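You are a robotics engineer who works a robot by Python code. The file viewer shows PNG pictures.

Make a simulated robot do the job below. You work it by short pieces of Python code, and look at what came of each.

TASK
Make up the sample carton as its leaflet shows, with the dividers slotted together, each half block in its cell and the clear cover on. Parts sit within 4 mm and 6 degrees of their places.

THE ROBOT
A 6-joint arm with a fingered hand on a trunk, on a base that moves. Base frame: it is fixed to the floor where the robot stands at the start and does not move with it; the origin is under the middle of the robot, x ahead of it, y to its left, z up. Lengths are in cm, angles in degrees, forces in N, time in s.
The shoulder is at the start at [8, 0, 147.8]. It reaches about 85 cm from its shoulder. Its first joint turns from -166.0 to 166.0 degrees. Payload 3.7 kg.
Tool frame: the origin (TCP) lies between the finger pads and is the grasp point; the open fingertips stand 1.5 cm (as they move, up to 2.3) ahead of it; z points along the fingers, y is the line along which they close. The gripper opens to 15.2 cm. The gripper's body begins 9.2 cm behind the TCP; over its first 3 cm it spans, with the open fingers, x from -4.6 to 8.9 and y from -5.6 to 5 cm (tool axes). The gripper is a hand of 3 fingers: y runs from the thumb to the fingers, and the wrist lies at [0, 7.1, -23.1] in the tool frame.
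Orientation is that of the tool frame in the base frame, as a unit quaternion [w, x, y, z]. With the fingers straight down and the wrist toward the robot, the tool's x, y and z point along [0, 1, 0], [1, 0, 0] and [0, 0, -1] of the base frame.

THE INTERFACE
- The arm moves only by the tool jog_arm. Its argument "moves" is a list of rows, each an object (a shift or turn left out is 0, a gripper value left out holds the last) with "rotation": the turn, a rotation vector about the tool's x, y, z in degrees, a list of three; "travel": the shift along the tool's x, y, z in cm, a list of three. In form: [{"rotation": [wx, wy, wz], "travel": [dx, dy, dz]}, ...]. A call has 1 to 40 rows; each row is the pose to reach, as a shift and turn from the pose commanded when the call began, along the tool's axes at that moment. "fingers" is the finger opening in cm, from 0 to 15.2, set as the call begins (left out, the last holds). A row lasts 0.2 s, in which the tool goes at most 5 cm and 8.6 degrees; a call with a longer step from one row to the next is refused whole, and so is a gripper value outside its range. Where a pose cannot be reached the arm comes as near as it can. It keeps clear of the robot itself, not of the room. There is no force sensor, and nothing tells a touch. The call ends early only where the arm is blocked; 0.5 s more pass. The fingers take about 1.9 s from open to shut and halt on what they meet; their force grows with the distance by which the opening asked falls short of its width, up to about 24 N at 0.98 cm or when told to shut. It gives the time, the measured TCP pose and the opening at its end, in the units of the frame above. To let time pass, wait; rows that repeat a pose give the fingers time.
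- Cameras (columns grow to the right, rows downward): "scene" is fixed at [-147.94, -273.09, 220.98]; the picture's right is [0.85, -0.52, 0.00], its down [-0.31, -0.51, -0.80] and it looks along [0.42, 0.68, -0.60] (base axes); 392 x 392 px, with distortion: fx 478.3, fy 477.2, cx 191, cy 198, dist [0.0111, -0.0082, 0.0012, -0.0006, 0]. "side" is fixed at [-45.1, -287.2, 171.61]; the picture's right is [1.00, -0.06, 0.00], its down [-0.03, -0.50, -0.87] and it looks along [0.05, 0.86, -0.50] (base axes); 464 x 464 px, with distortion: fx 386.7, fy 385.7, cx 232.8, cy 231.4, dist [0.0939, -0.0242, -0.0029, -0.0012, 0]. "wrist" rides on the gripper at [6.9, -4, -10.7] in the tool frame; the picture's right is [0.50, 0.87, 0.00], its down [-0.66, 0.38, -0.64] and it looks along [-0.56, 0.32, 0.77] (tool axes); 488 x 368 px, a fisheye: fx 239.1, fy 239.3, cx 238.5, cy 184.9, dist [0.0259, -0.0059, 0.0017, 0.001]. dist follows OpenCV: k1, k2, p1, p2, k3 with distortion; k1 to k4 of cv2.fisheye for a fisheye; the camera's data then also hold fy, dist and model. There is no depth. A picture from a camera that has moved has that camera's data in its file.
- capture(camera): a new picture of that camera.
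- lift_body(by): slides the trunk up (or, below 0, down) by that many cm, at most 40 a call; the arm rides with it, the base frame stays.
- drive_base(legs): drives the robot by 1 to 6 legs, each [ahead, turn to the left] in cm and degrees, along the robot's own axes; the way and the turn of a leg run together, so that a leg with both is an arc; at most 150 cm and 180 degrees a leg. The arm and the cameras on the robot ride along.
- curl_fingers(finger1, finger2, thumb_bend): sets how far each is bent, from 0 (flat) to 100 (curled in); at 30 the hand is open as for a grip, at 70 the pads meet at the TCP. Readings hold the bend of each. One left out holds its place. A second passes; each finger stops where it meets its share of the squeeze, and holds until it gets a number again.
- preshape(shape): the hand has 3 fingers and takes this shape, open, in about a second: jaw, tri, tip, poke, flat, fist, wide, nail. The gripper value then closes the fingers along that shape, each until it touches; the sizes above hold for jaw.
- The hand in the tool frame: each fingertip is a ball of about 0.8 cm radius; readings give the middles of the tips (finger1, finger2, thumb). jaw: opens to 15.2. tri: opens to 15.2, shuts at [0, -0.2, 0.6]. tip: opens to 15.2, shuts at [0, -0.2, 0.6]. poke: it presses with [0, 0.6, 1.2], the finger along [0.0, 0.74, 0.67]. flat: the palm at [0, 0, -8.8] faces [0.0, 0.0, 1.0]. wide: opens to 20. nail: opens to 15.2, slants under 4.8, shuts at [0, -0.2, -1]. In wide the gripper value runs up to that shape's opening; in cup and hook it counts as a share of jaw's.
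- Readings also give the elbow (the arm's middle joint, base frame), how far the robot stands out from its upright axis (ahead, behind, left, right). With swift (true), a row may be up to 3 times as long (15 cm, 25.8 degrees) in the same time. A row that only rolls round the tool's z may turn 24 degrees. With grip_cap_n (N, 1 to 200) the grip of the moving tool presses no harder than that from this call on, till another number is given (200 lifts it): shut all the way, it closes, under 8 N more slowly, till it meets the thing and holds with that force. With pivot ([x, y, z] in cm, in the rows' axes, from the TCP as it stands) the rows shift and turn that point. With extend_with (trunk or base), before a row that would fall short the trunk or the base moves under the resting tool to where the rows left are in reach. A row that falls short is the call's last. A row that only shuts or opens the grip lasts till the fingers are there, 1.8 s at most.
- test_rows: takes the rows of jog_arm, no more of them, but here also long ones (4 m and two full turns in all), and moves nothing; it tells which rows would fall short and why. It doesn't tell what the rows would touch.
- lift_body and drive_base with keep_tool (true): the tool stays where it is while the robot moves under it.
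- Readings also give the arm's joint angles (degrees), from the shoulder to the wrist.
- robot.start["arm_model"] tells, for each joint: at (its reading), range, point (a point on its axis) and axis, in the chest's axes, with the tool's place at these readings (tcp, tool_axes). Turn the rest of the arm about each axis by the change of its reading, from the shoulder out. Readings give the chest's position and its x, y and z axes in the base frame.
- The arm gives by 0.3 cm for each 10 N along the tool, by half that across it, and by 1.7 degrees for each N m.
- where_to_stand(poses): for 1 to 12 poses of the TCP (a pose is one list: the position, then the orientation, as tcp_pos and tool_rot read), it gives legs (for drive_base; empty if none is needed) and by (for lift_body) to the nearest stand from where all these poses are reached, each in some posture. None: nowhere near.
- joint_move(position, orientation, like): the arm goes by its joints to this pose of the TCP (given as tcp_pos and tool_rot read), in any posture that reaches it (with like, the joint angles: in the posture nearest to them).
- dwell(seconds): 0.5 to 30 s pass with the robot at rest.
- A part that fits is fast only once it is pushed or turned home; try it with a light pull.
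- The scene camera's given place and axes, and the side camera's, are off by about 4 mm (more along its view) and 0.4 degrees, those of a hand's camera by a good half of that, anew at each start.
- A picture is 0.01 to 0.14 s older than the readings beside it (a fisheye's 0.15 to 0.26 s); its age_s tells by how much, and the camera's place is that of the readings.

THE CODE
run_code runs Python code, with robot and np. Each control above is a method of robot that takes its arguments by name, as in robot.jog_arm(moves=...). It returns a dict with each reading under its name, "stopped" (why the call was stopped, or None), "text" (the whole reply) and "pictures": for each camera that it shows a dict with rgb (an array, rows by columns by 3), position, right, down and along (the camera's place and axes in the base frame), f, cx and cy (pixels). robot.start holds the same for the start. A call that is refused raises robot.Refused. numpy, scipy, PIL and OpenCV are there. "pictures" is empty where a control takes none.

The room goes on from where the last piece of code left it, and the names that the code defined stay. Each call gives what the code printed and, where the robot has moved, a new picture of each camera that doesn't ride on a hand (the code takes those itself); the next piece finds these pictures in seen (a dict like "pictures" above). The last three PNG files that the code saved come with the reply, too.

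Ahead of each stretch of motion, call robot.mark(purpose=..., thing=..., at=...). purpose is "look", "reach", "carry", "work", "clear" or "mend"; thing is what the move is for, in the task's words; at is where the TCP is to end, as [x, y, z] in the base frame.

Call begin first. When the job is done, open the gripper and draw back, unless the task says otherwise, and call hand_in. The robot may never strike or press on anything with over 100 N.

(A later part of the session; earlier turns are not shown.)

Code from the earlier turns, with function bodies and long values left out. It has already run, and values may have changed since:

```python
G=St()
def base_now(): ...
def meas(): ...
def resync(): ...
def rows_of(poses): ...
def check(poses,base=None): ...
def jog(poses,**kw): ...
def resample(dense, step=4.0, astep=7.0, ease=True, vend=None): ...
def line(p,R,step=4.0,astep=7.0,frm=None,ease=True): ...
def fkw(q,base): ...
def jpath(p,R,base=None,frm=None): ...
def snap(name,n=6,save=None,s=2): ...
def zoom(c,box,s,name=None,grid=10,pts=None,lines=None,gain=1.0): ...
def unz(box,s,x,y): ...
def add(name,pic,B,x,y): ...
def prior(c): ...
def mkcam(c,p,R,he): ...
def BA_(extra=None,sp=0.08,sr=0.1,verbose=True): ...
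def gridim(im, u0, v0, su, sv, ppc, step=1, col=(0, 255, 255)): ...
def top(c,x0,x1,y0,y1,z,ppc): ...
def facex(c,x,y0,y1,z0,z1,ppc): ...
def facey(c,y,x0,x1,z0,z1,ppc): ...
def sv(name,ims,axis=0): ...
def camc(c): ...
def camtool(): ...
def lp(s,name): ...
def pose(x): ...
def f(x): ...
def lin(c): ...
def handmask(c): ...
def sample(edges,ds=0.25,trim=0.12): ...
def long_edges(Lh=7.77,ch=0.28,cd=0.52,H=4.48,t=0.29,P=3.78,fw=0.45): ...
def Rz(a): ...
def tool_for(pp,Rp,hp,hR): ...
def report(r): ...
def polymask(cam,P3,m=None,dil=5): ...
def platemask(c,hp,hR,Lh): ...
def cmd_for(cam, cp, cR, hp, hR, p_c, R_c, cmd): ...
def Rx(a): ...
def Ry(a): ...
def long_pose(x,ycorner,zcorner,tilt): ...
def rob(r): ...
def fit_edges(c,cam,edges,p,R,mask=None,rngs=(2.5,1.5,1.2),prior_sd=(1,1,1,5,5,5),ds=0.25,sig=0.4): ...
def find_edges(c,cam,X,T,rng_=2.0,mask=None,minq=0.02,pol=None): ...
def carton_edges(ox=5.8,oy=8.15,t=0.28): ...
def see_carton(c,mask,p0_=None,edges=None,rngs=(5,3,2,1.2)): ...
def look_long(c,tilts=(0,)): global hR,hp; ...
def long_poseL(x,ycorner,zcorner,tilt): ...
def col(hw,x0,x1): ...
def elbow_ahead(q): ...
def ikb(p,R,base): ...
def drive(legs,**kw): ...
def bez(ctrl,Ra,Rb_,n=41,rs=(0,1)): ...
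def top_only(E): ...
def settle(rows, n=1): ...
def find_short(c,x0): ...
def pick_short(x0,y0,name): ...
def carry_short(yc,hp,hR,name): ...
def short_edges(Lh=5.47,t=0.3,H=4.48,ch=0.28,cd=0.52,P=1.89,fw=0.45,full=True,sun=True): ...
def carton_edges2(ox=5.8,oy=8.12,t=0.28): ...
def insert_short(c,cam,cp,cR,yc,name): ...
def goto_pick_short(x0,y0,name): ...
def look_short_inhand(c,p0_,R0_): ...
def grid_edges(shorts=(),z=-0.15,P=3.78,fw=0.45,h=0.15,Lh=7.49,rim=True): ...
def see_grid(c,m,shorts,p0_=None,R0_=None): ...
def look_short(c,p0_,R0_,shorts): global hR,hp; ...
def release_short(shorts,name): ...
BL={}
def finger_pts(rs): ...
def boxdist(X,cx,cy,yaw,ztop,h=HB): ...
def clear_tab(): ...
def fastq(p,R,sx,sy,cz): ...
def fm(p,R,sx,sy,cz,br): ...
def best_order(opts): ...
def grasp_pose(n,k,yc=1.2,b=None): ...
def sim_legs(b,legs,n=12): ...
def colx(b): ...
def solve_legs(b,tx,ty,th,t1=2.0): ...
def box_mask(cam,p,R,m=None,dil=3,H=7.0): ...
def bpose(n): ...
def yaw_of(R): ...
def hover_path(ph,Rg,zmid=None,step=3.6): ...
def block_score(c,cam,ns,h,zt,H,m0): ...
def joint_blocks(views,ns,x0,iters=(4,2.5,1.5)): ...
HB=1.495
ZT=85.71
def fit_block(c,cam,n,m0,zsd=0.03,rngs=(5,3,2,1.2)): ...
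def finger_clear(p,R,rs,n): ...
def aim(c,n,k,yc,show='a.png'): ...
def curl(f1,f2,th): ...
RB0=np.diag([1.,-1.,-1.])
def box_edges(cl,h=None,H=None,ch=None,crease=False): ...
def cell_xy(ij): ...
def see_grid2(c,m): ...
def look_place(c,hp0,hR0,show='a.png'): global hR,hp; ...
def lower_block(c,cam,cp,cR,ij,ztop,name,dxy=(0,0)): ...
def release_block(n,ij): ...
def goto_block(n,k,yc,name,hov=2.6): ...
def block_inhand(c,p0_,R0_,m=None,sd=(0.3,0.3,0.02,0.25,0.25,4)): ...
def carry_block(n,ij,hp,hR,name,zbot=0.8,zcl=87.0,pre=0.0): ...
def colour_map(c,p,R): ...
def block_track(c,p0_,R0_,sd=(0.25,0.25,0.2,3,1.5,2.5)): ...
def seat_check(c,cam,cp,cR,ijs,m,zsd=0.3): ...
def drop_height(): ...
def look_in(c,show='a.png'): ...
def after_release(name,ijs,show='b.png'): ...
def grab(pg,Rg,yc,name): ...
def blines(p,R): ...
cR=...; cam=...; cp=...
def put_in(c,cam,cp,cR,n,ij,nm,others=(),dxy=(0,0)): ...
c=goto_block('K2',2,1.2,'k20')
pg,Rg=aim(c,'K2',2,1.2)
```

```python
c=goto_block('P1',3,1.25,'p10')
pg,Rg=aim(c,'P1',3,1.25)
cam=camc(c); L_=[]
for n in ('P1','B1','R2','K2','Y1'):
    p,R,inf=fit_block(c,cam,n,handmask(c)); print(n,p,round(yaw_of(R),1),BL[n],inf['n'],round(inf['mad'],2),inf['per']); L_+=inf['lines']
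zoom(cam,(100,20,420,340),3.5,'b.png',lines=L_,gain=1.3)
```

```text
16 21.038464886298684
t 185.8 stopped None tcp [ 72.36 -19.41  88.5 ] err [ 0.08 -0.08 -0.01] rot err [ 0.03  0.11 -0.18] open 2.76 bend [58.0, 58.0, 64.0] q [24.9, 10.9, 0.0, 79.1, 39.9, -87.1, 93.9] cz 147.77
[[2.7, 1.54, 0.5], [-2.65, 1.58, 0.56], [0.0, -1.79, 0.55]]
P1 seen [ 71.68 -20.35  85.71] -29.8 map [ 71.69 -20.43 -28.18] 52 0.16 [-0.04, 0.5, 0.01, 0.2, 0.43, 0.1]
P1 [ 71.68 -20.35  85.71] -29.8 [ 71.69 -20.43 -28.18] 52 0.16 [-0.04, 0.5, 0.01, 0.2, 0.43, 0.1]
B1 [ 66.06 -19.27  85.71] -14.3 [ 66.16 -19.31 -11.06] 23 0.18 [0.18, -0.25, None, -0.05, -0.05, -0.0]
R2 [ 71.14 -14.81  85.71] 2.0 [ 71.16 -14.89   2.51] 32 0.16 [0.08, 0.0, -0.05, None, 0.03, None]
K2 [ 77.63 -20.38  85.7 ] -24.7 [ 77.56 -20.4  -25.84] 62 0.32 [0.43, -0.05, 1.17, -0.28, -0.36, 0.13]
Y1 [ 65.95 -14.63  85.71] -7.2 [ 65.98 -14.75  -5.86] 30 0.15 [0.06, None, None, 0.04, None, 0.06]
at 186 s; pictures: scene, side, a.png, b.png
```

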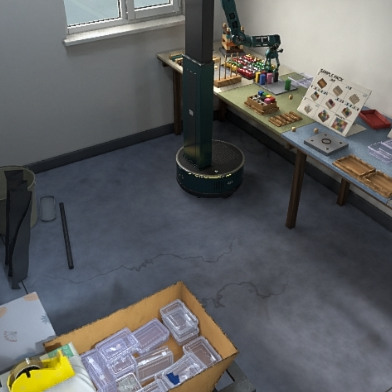

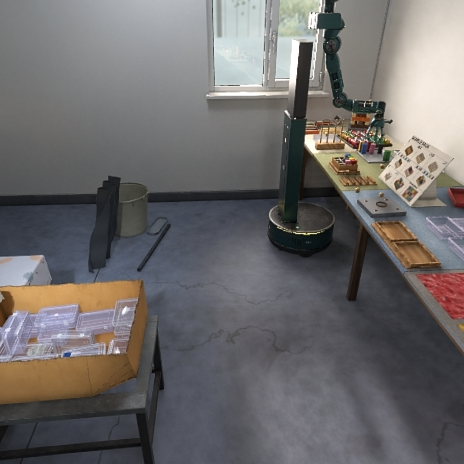

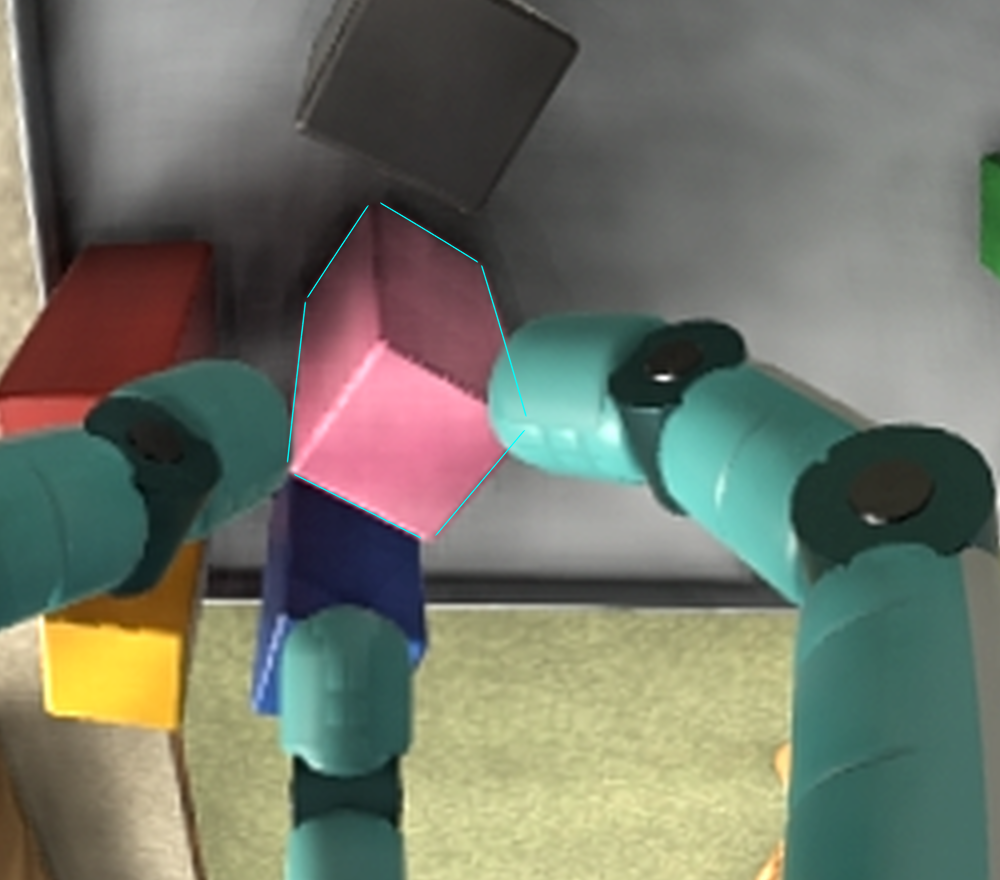

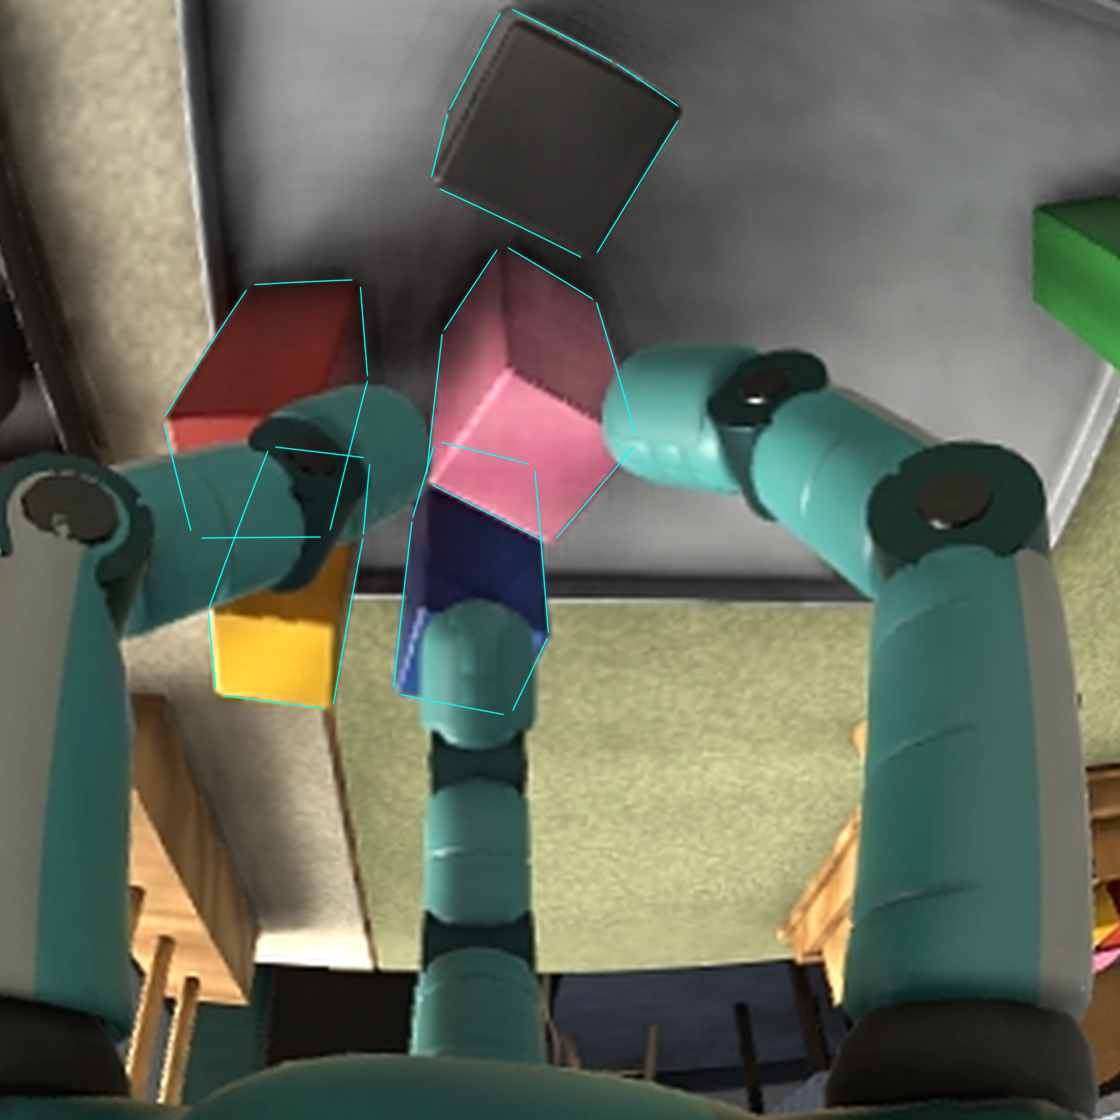

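```python
BL['P1']=np.array([71.68,-20.35,-29.3]); BL['B1']=np.array([66.08,-19.28,-13.0]); BL['R2']=np.array([71.14,-14.81,2.1]); BL['K2']=np.array([77.6,-20.38,-25.3]); BL['Y1']=np.array([65.95,-14.65,-6.7])
for gd in (0.5,0.42):
  for sh in (0,0.1,0.18):
    for r in ((3.1,3.1,1.8),(3.1,2.85,1.8)):
        pg_,Rg_=grasp_pose('P1',3,1.25); pg_=pg_+sh*Rg_[:,0]+[0,0,0.5-gd]
        F=finger_pts(r); X=pg_+F[:,:3]@Rg_.T
        print(gd,sh,r,finger_clear(pg_,Rg_,r,'P1'),'own',round(float((boxdist(X,*BL['P1'],ZT,HB)-F[:,3]).min()),2))
```

```text
0.5 0 (3.1, 3.1, 1.8) {'B1': -0.1, 'R2': 0.33} own 0.37
0.5 0 (3.1, 2.85, 1.8) {'B1': 0.06, 'R2': 0.33} own 0.15
0.5 0.1 (3.1, 3.1, 1.8) {'B1': -0.04, 'R2': 0.43} own 0.27
0.5 0.1 (3.1, 2.85, 1.8) {'B1': 0.14, 'R2': 0.43} own 0.05
0.5 0.18 (3.1, 3.1, 1.8) {'B1': 0.01, 'R2': 0.51} own 0.19
0.5 0.18 (3.1, 2.85, 1.8) {'B1': 0.2, 'R2': 0.51} own -0.03
0.42 0 (3.1, 3.1, 1.8) {'B1': -0.04, 'R2': 0.35} own 0.37
0.42 0 (3.1, 2.85, 1.8) {'B1': 0.12, 'R2': 0.35} own 0.15
0.42 0.1 (3.1, 3.1, 1.8) {'B1': 0.02, 'R2': 0.45} own 0.27
0.42 0.1 (3.1, 2.85, 1.8) {'B1': 0.19, 'R2': 0.45} own 0.05
0.42 0.18 (3.1, 3.1, 1.8) {'B1': 0.07, 'R2': 0.52} own 0.19
0.42 0.18 (3.1, 2.85, 1.8) {'B1': 0.25, 'R2': 0.52} own -0.03
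at 186 s; pictures: none, as the robot has not moved
```

```python
GD=0.42
pg,Rg=aim(c,'P1',3,1.25,show=None)
pg=pg+0.12*Rg[:,0]
c,hp0,hR0,ok=grab(pg,Rg,1.25,'p11')
GD=0.5
cam=camc(c); L_=[]
for n in ('B1','R2','Y1'):
    p,R,inf=fit_block(c,cam,n,handmask(c)); print(n,p,round(yaw_of(R),1),BL[n],inf['n'],round(inf['mad'],2),inf['per']); L_+=inf['lines']
zoom(cam,(100,20,420,340),3,'a.png',lines=L_,gain=1.3)
```

```text
P1 seen [ 71.68 -20.35  85.71] -29.8 map [ 71.68 -20.35 -29.3 ] 52 0.16 [-0.04, 0.5, 0.01, 0.2, 0.43, 0.11]
t 187.1 stopped None tcp [ 72.38 -19.48  85.87] err [ 0.01 -0.13 -0.06] rot err [0.   0.08 0.03] open 2.76 bend [58.0, 58.0, 64.0] q [24.7, 11.6, 0.0, 72.5, 40.3, -81.4, 91.0] cz 147.77
t 188.4 stopped None tcp [ 72.37 -19.49  85.89] err [-0.   -0.14 -0.04] rot err [0.   0.08 0.03] open 1.65 bend [60.0, 60.0, 70.0] q [24.7, 11.5, 0.0, 72.6, 40.2, -81.4, 91.0] cz 147.78
[[2.17, 1.34, 1.04], [-2.21, 1.31, 1.09], [-0.05, -1.07, 0.65]]
in hand [-0.08  1.37  0.2 ] [-0.14  0.15 -0.39] 55 0.17 [0.17, 0.01, -0.09, 0.03, -0.15, 0.26, 0.9, 0.27]
pinch width 4.38 ok True
B1 [ 65.99 -19.4   85.71] -14.1 [ 66.08 -19.28 -13.  ] 20 0.18 [None, -0.06, None, -0.24, -0.25, -0.01]
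R2 [ 71.07 -14.89  85.72] 1.1 [ 71.14 -14.81   2.1 ] 34 0.25 [0.23, 0.45, -0.09, 0.01, 0.23, 0.12]
Y1 [ 65.88 -14.74  85.71] -7.9 [ 65.95 -14.65  -6.7 ] 34 0.19 [0.18, None, None, -0.07, 0.25, 0.04]
at 188 s; pictures: scene, side, b.png, a.png
```

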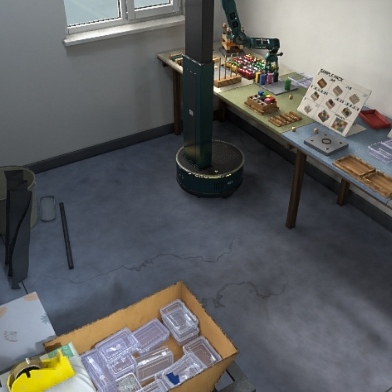

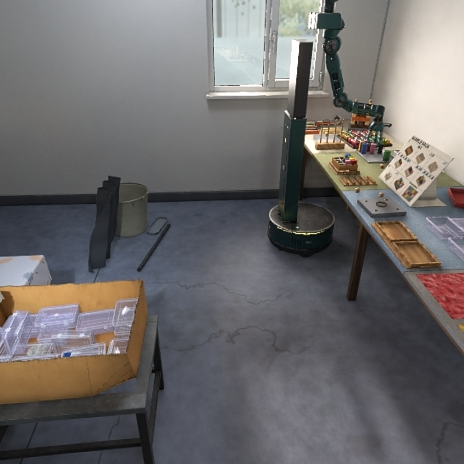

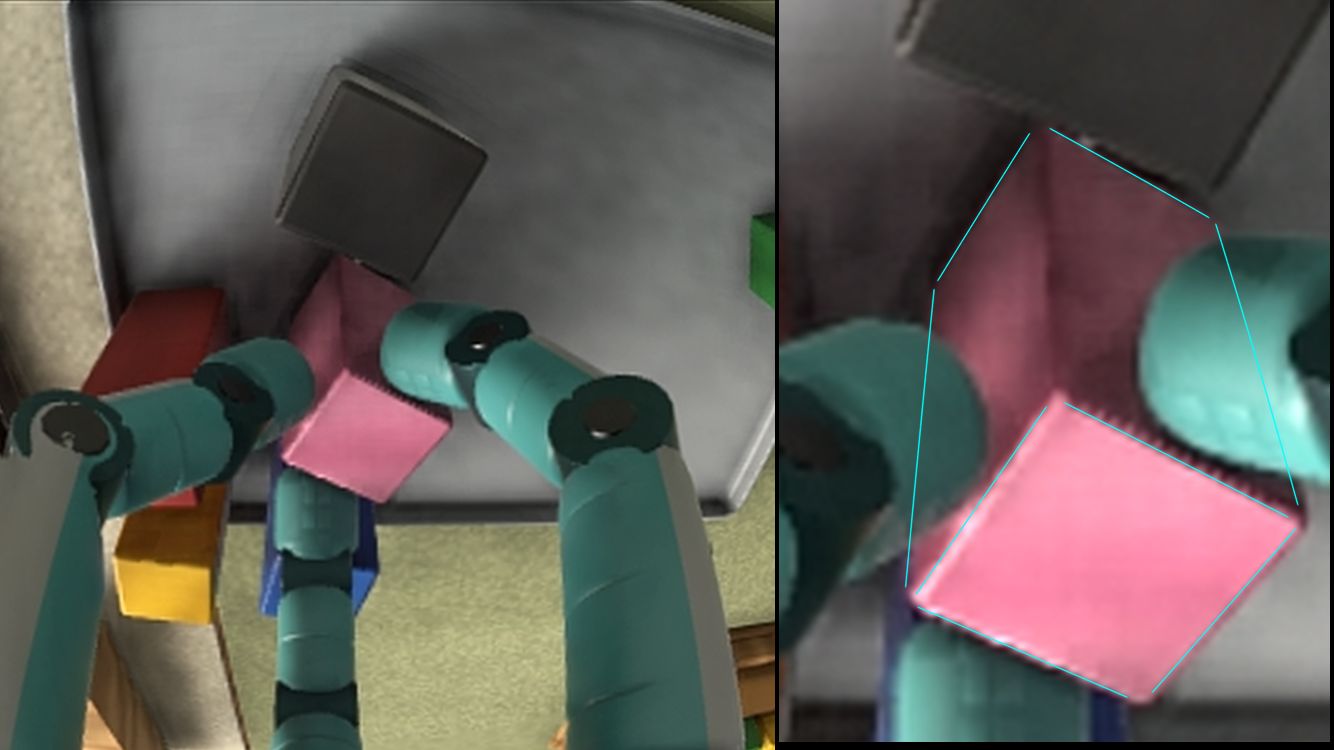

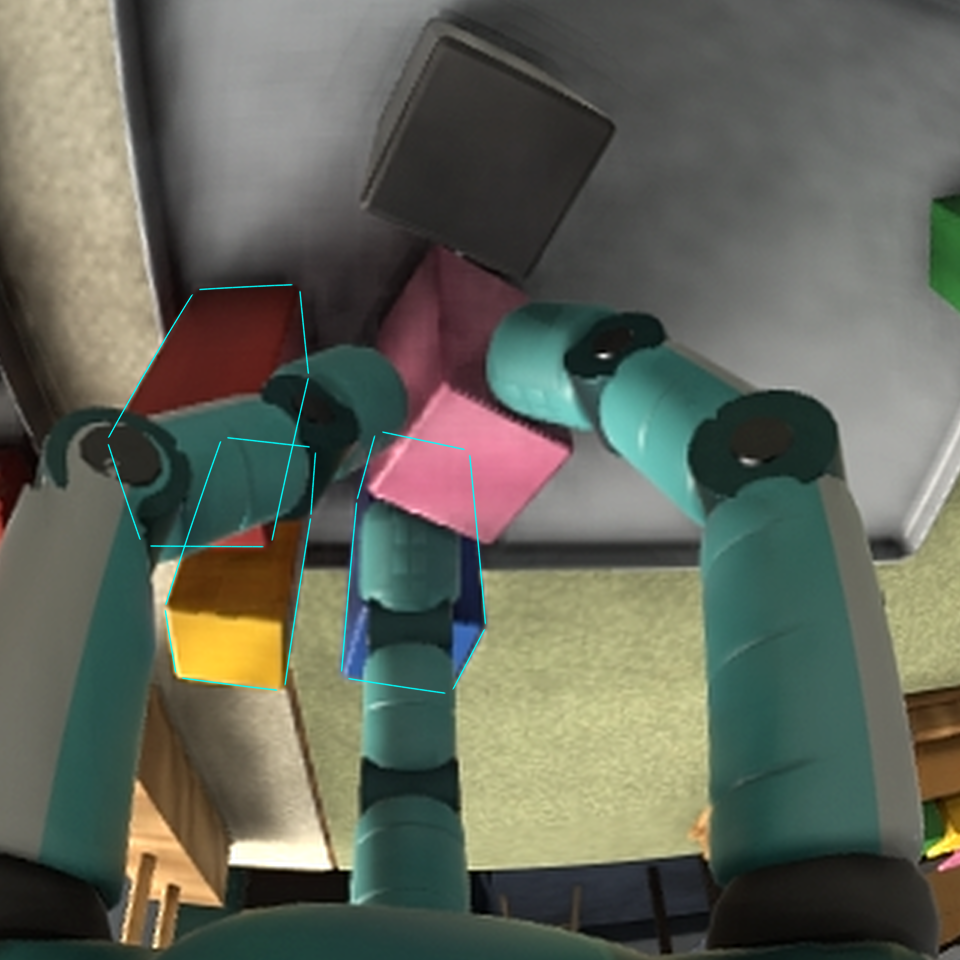

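```python
c=carry_block('P1',(1,0),hp0,RB0,'p12')
cam,cp,cR=look_place(c,hp0,hR0)
```

```text
18 11.37447301989772
t 192.2 stopped None tcp [ 44.39 -42.63  92.23] err [-0.02 -0.04 -0.  ] rot err [ 0.    0.   -0.09] open 1.71 bend [60.0, 60.0, 70.0] q [89.0, 2.7, 0.0, 97.7, 40.4, -96.7, 98.5] cz 147.77
[[2.17, 1.34, 1.04], [-2.21, 1.31, 1.09], [-0.05, -1.07, 0.65]]
  by colour [-0.1   1.44  0.36] [ 0.32  0.47 -0.07] 37 [-0.05, -0.07, -0.04, -0.41, -1.04, 0.19]
in hand [-0.03  1.4   0.32] [ 0.24 -0.11  0.25] 54 0.17 [0.39, 0.03, -0.34, -0.05, -0.01, -0.49, 0.38, -0.16]
grid [ 43.03 -48.22  84.14] [-0.    0.1   0.38] 205 0.12
bottom [0.05 5.63 0.6 ] top [0.01 5.61 7.7 ] [ 0.19 -0.33 -0.19] tcp [1.41 5.58 8.03]
at 192 s; pictures: scene, side, a.png
```

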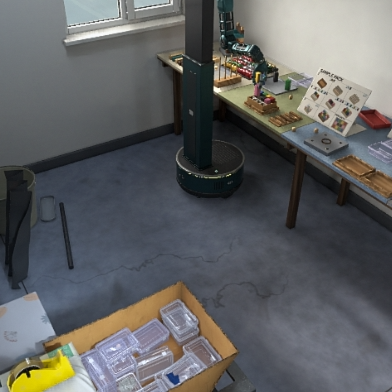

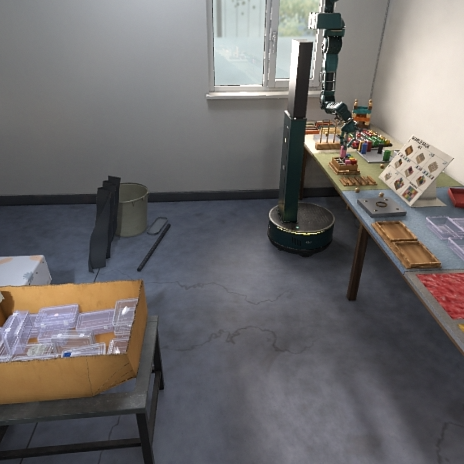

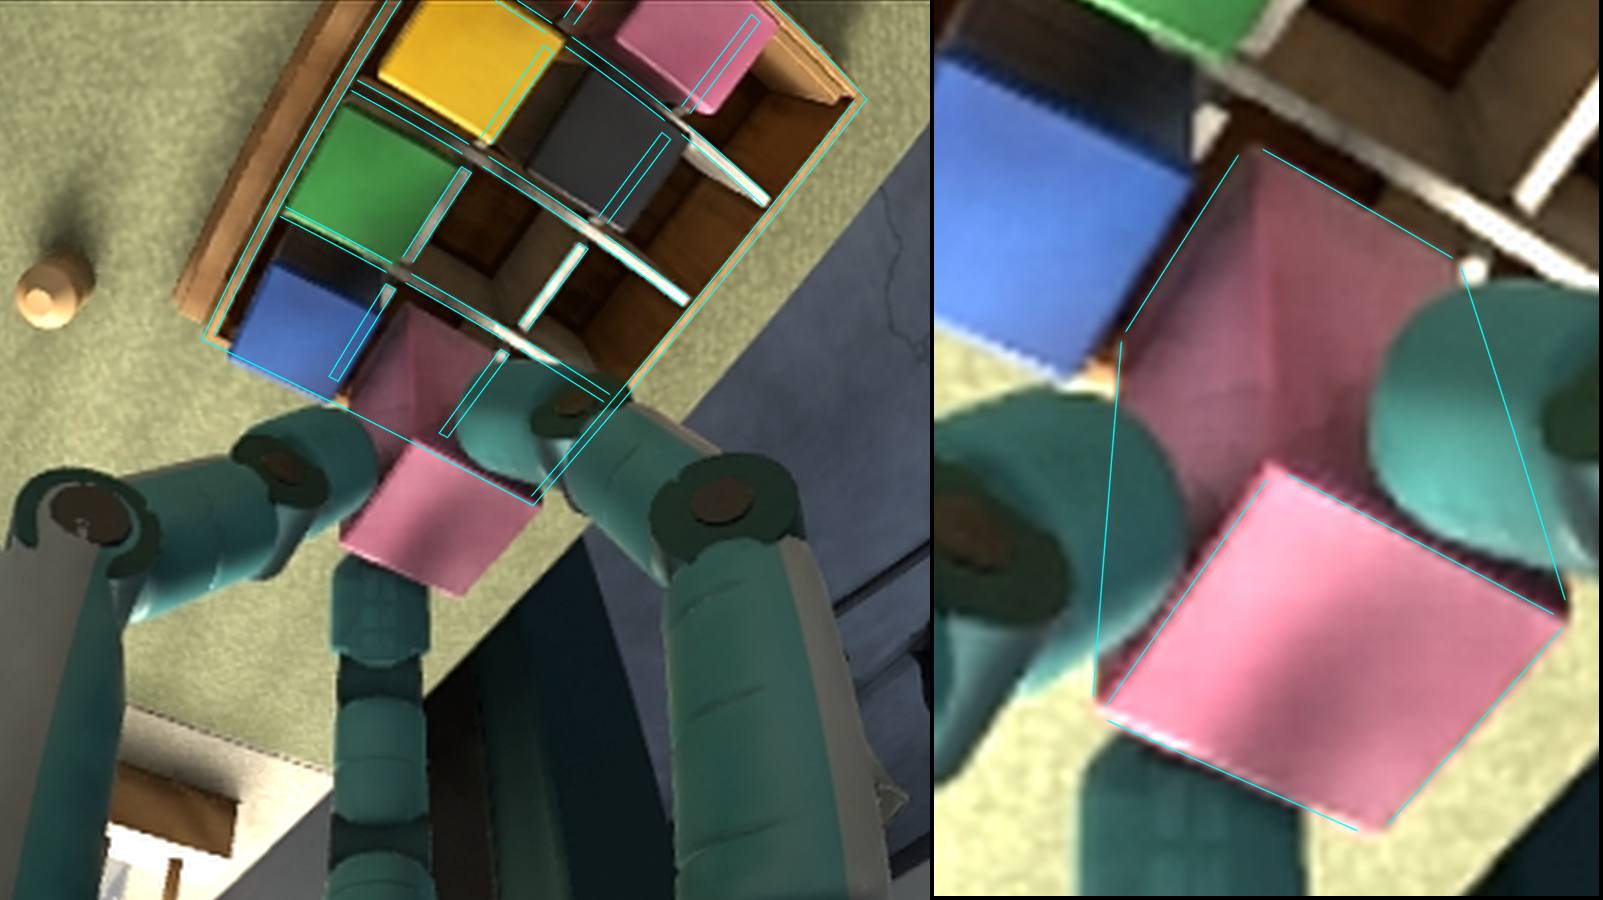

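```python
c,good=put_in(c,cam,cp,cR,'P1',(1,0),'p1',[(0,1),(1,2)])
```

```text
5 18.578320954520194
t 193.6 stopped None tcp [ 44.25 -42.8   88.58] err [-0.15 -0.28 -0.08] rot err [-0.05 -0.09  0.12] open 1.71 bend [60.0, 60.0, 70.0] q [88.8, 2.7, 0.0, 90.2, 39.8, -90.9, 93.1] cz 147.77
[[2.17, 1.34, 1.04], [-2.21, 1.31, 1.09], [-0.05, -1.07, 0.65]]
grid [ 43.06 -48.22  84.05] [-0.02  0.06  0.56] 208 0.08
in hand [0.01 1.38 0.28] [-0.11  0.07 -0.5 ] 0.2
top [-0.04  5.49  4.26] [-0.27  0.3   0.83] tcp [1.34 5.5  4.53]
zt 4.14 good True
t 194.9 stopped None tcp [ 44.26 -42.79  88.6 ] err [-0.14 -0.27 -0.06] rot err [-0.05 -0.09  0.12] open 3.02 bend [56.0, 56.0, 65.0] q [88.8, 2.7, 0.0, 90.3, 39.8, -90.9, 93.1] cz 147.77
[[2.88, 1.75, 0.71], [-2.89, 1.67, 0.81], [-0.04, -1.7, 0.63]]
grid [ 42.99 -48.27  84.12] [-0.    0.08  0.56] 204 0.09
  (1, 0) P1 off [0.13 0.19] z 2.37 yaw 0.0 25 0.13
  (0, 1) G1 off [ 0.26 -0.39] z 2.69 yaw 1.1 63 0.22
  (1, 2) K1 off [-0.13 -0.16] z 2.3 yaw 0.5 64 0.29
at 195 s; pictures: scene, side, a.png, b.png
```

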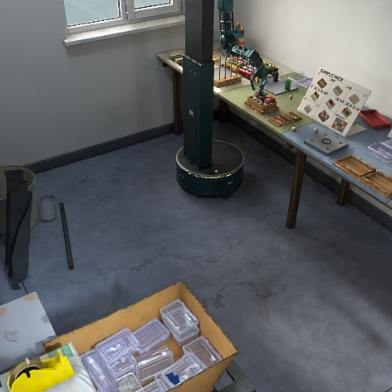

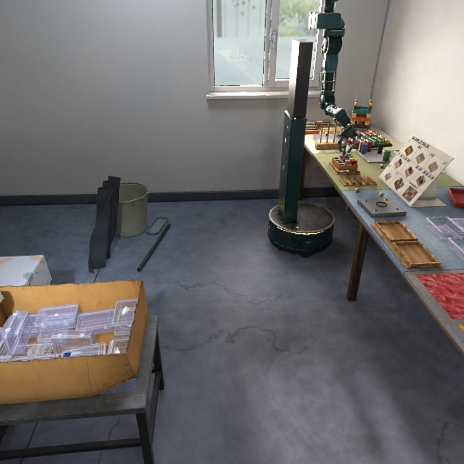

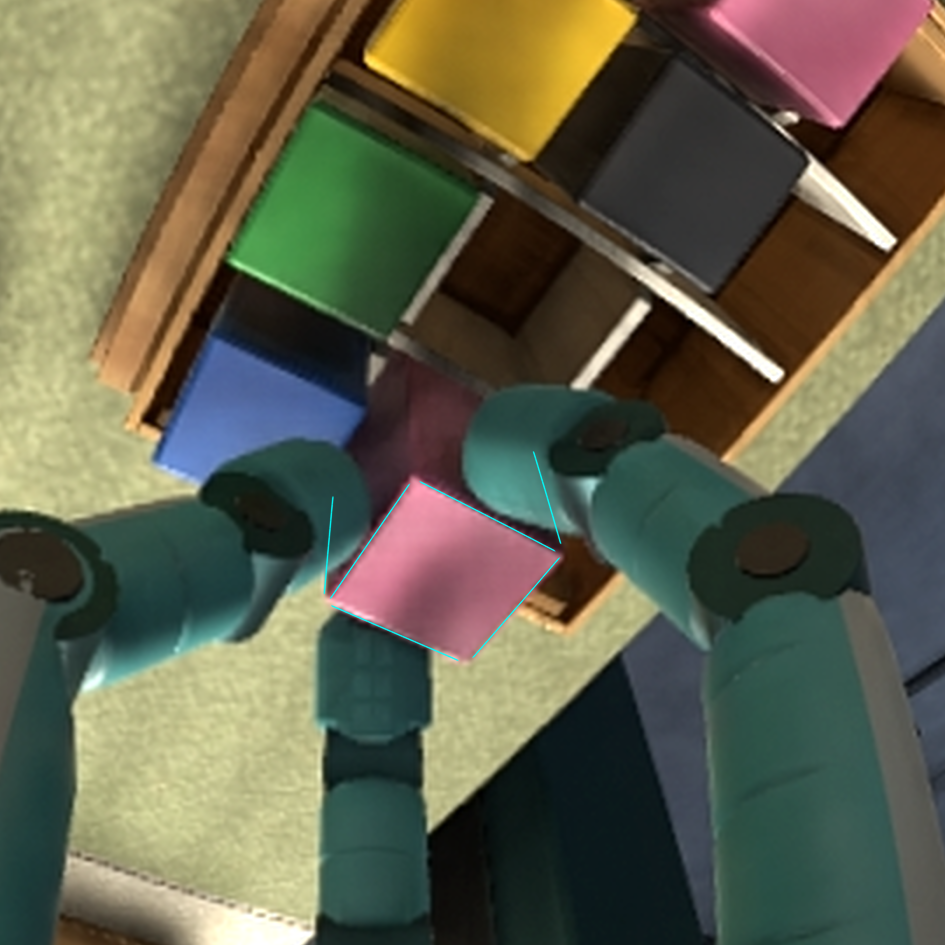

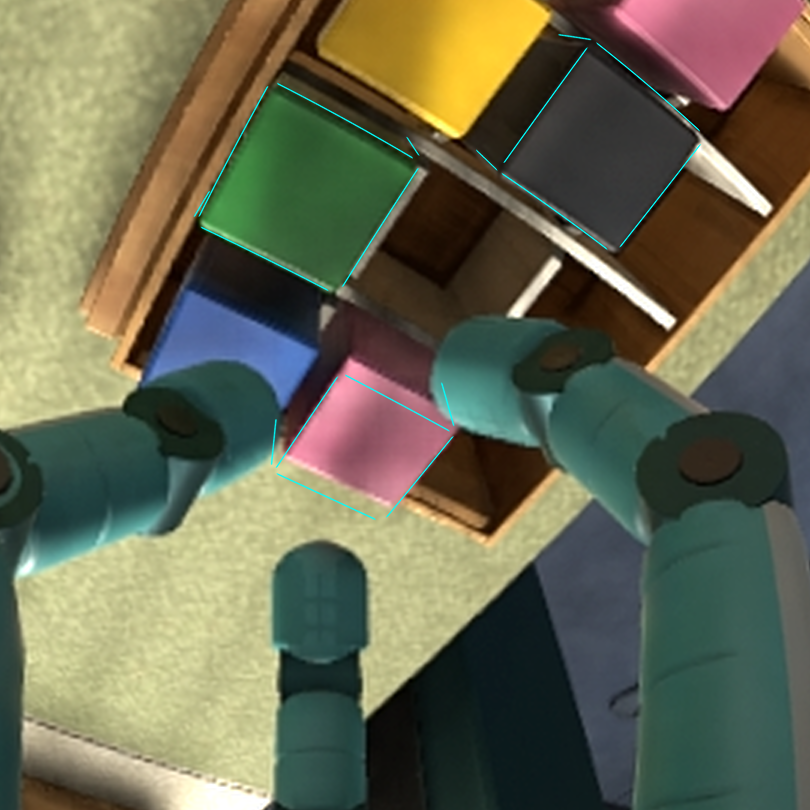

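```python
c=goto_block('K2',3,1.2,'k20')
pg,Rg=aim(c,'K2',3,1.2)
print(finger_clear(pg,Rg,(3.1,3.1,1.8),'K2'))
```

```text
15 21.314983059057937
t 198.1 stopped None tcp [ 78.1  -19.24  88.59] err [-0.01  0.06  0.08] rot err [-0.06  0.25  0.01] open 2.78 bend [58.0, 58.0, 65.0] q [21.5, 22.3, 0.0, 62.4, 40.0, -82.7, 90.8] cz 147.77
[[2.66, 1.61, 0.57], [-2.68, 1.56, 0.57], [-0.01, -1.81, 0.57]]
K2 seen [ 77.63 -20.27  85.69] -24.1 map [ 77.6  -20.38 -25.3 ] 49 0.25 [0.03, -0.22, -0.05, -0.16, -0.36, 0.06]
{}
at 198 s; pictures: scene, side, a.png
```

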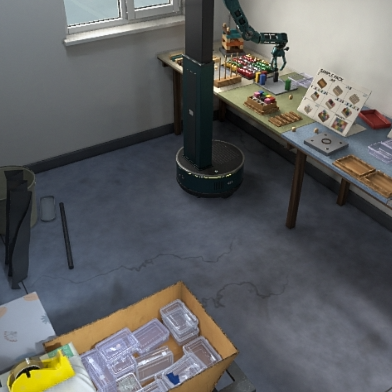

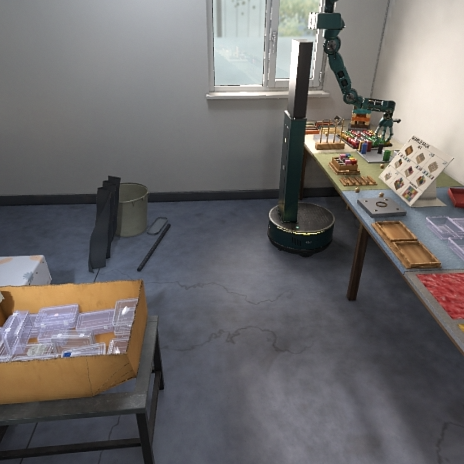

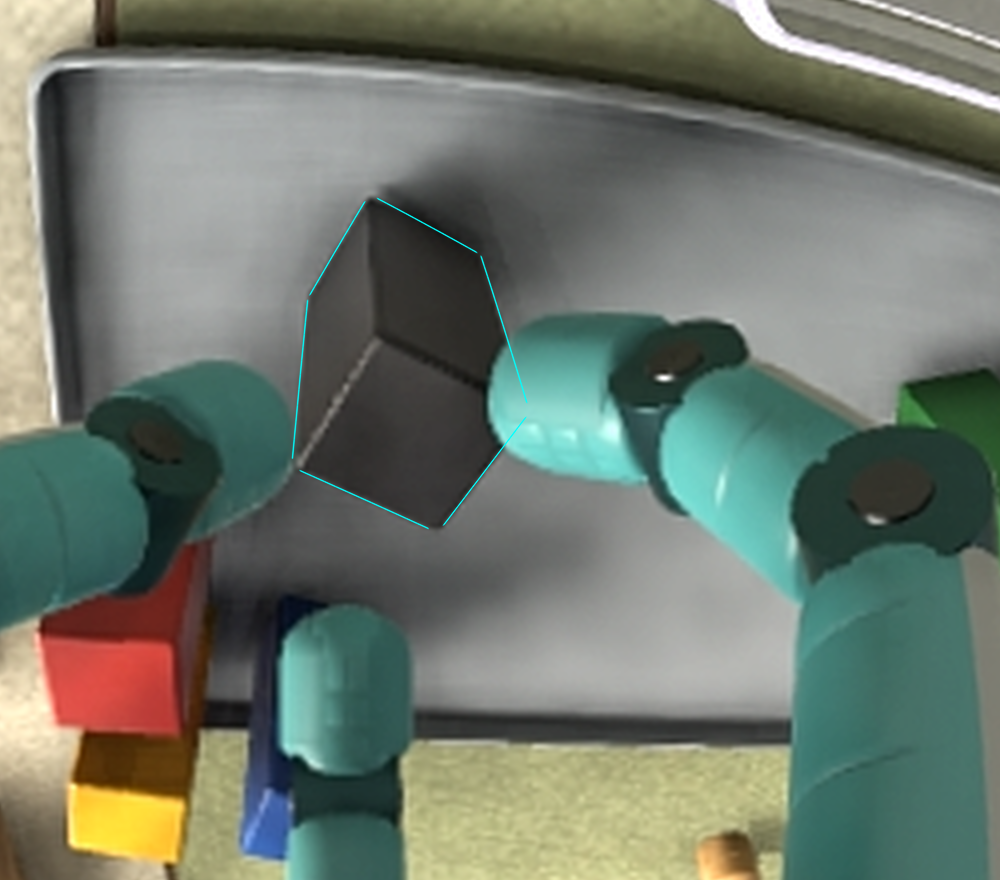

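```python
c,hp0,hR0,ok=grab(pg,Rg,1.2,'k21')
if ok:
    c=carry_block('K2',(1,1),hp0,RB0,'k22')
    cam,cp,cR=look_place(c,hp0,hR0)
```

```text
t 199.1 stopped None tcp [ 78.06 -19.53  85.63] err [-0.02 -0.2  -0.05] rot err [-0.04 -0.03  0.17] open 2.78 bend [58.0, 58.0, 65.0] q [22.0, 24.1, 0.0, 52.6, 41.3, -77.4, 83.8] cz 147.77
t 200.4 stopped None tcp [ 77.95 -19.49  85.64] err [-0.13 -0.16 -0.04] rot err [-0.04 -0.03  0.06] open 1.72 bend [60.0, 60.0, 69.0] q [22.0, 24.0, 0.0, 52.8, 41.3, -77.5, 83.9] cz 147.78
[[2.19, 1.31, 1.02], [-2.15, 1.24, 0.84], [-0.04, -1.01, 0.64]]
in hand [-0.11  1.42  0.11] [ 0.47  0.25 -0.41] 51 0.26 [-0.03, 0.38, -0.26, 0.13, -0.96, 0.28, 0.71, -0.31]
pinch width 4.34 ok True
20 11.60066776184162
t 204.5 stopped None tcp [ 44.46 -46.41  91.9 ] err [-0.05 -0.01 -0.24] rot err [-0.08 -0.08  0.07] open 1.78 bend [60.0, 60.0, 69.0] q [89.0, 9.0, 0.0, 89.5, 40.3, -95.3, 96.8] cz 147.77
[[2.19, 1.3, 1.02], [-2.23, 1.27, 1.03], [0.01, -1.07, 0.65]]
  by colour [-0.13  1.38  0.29] [ 0.63 -0.4  -0.6 ] 35 [0.27, 0.02, 0.24, -0.18, 0.89, 0.04]
in hand [-0.06  1.39  0.22] [ 0.32 -0.65 -0.3 ] 40 0.16 [0.18, 0.25, -0.19, -0.1, 0.1, -0.1, 0.63, -0.13]
grid [ 43.02 -48.22  84.03] [-0.01  0.    0.6 ] 119 0.1
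bottom [0.18 1.99 0.6 ] top [0.13 1.91 7.7 ] [ 0.6  -0.38  0.35] tcp [1.52 1.85 7.92]
at 205 s; pictures: scene, side, b.png, a.png
```

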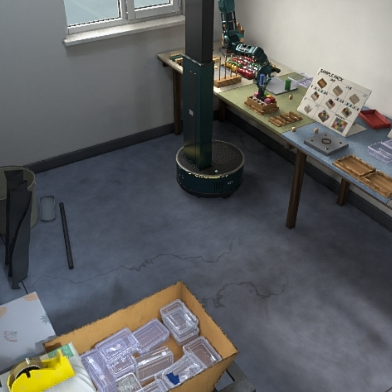

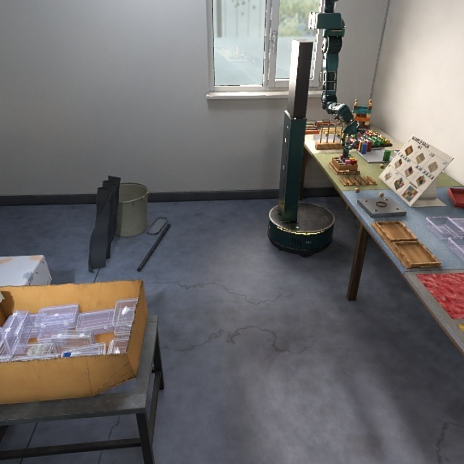

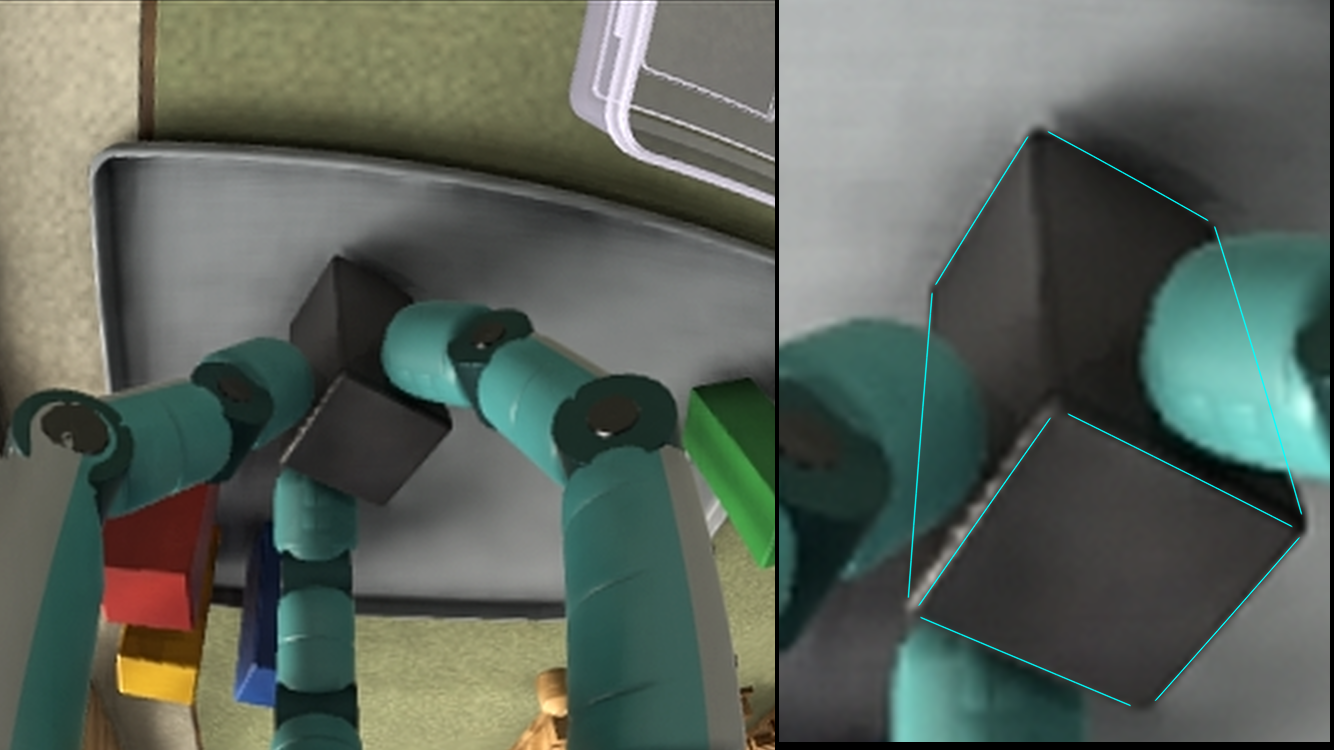

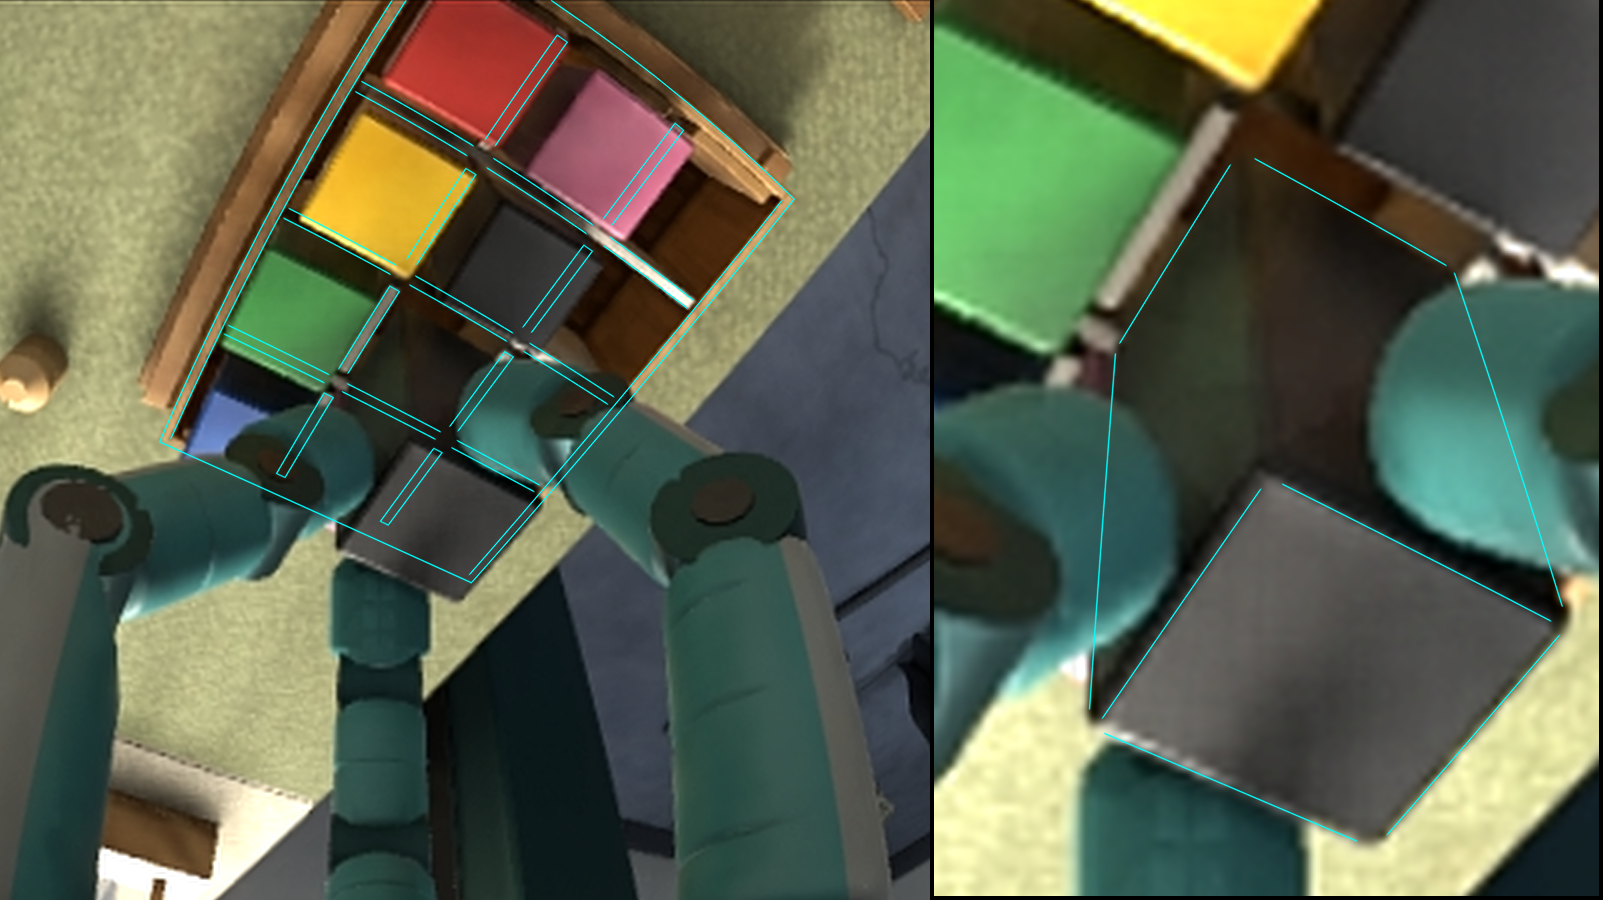

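```python
c,good=put_in(c,cam,cp,cR,'K2',(1,1),'k2',[(1,2),(1,3)])
```

```text
5 20.354696271537975
t 205.9 stopped None tcp [ 44.27 -46.22  88.41] err [-0.11  0.21 -0.21] rot err [ 0.11 -0.21 -0.07] open 1.78 bend [60.0, 60.0, 69.0] q [89.1, 8.6, 0.0, 82.5, 39.8, -89.1, 92.1] cz 147.77
[[2.19, 1.3, 1.02], [-2.23, 1.27, 1.03], [0.01, -1.07, 0.65]]
grid [ 43.01 -48.14  84.02] [-0.01 -0.    0.6 ] 193 0.09
in hand [-0.05  1.36  0.19] [ 0.48 -0.81 -0.03] 0.14
top [-0.01  2.03  4.29] [ 0.35 -0.29 -0.42] tcp [1.35 1.98 4.47]
zt 4.18 good True
t 207.2 stopped None tcp [ 44.3  -46.22  88.44] err [-0.08  0.21 -0.18] rot err [ 0.11 -0.21 -0.07] open 3.03 bend [56.0, 57.0, 65.0] q [89.1, 8.6, 0.0, 82.6, 39.7, -89.1, 92.1] cz 147.77
[[2.88, 1.7, 0.8], [-2.97, 1.61, 0.72], [0.03, -1.79, 0.57]]
grid [ 43.04 -48.13  84.15] [0.   0.01 0.61] 207 0.1
  (1, 1) K2 off [-0.16  0.1 ] z 2.14 yaw 0.2 43 0.23
  (1, 2) K1 off [-0.08 -0.25] z 2.51 yaw 4.4 52 0.29
  (1, 3) P2 off [-0.08  0.08] z 2.38 yaw 0.3 64 0.26
at 207 s; pictures: scene, side, a.png, b.png
```

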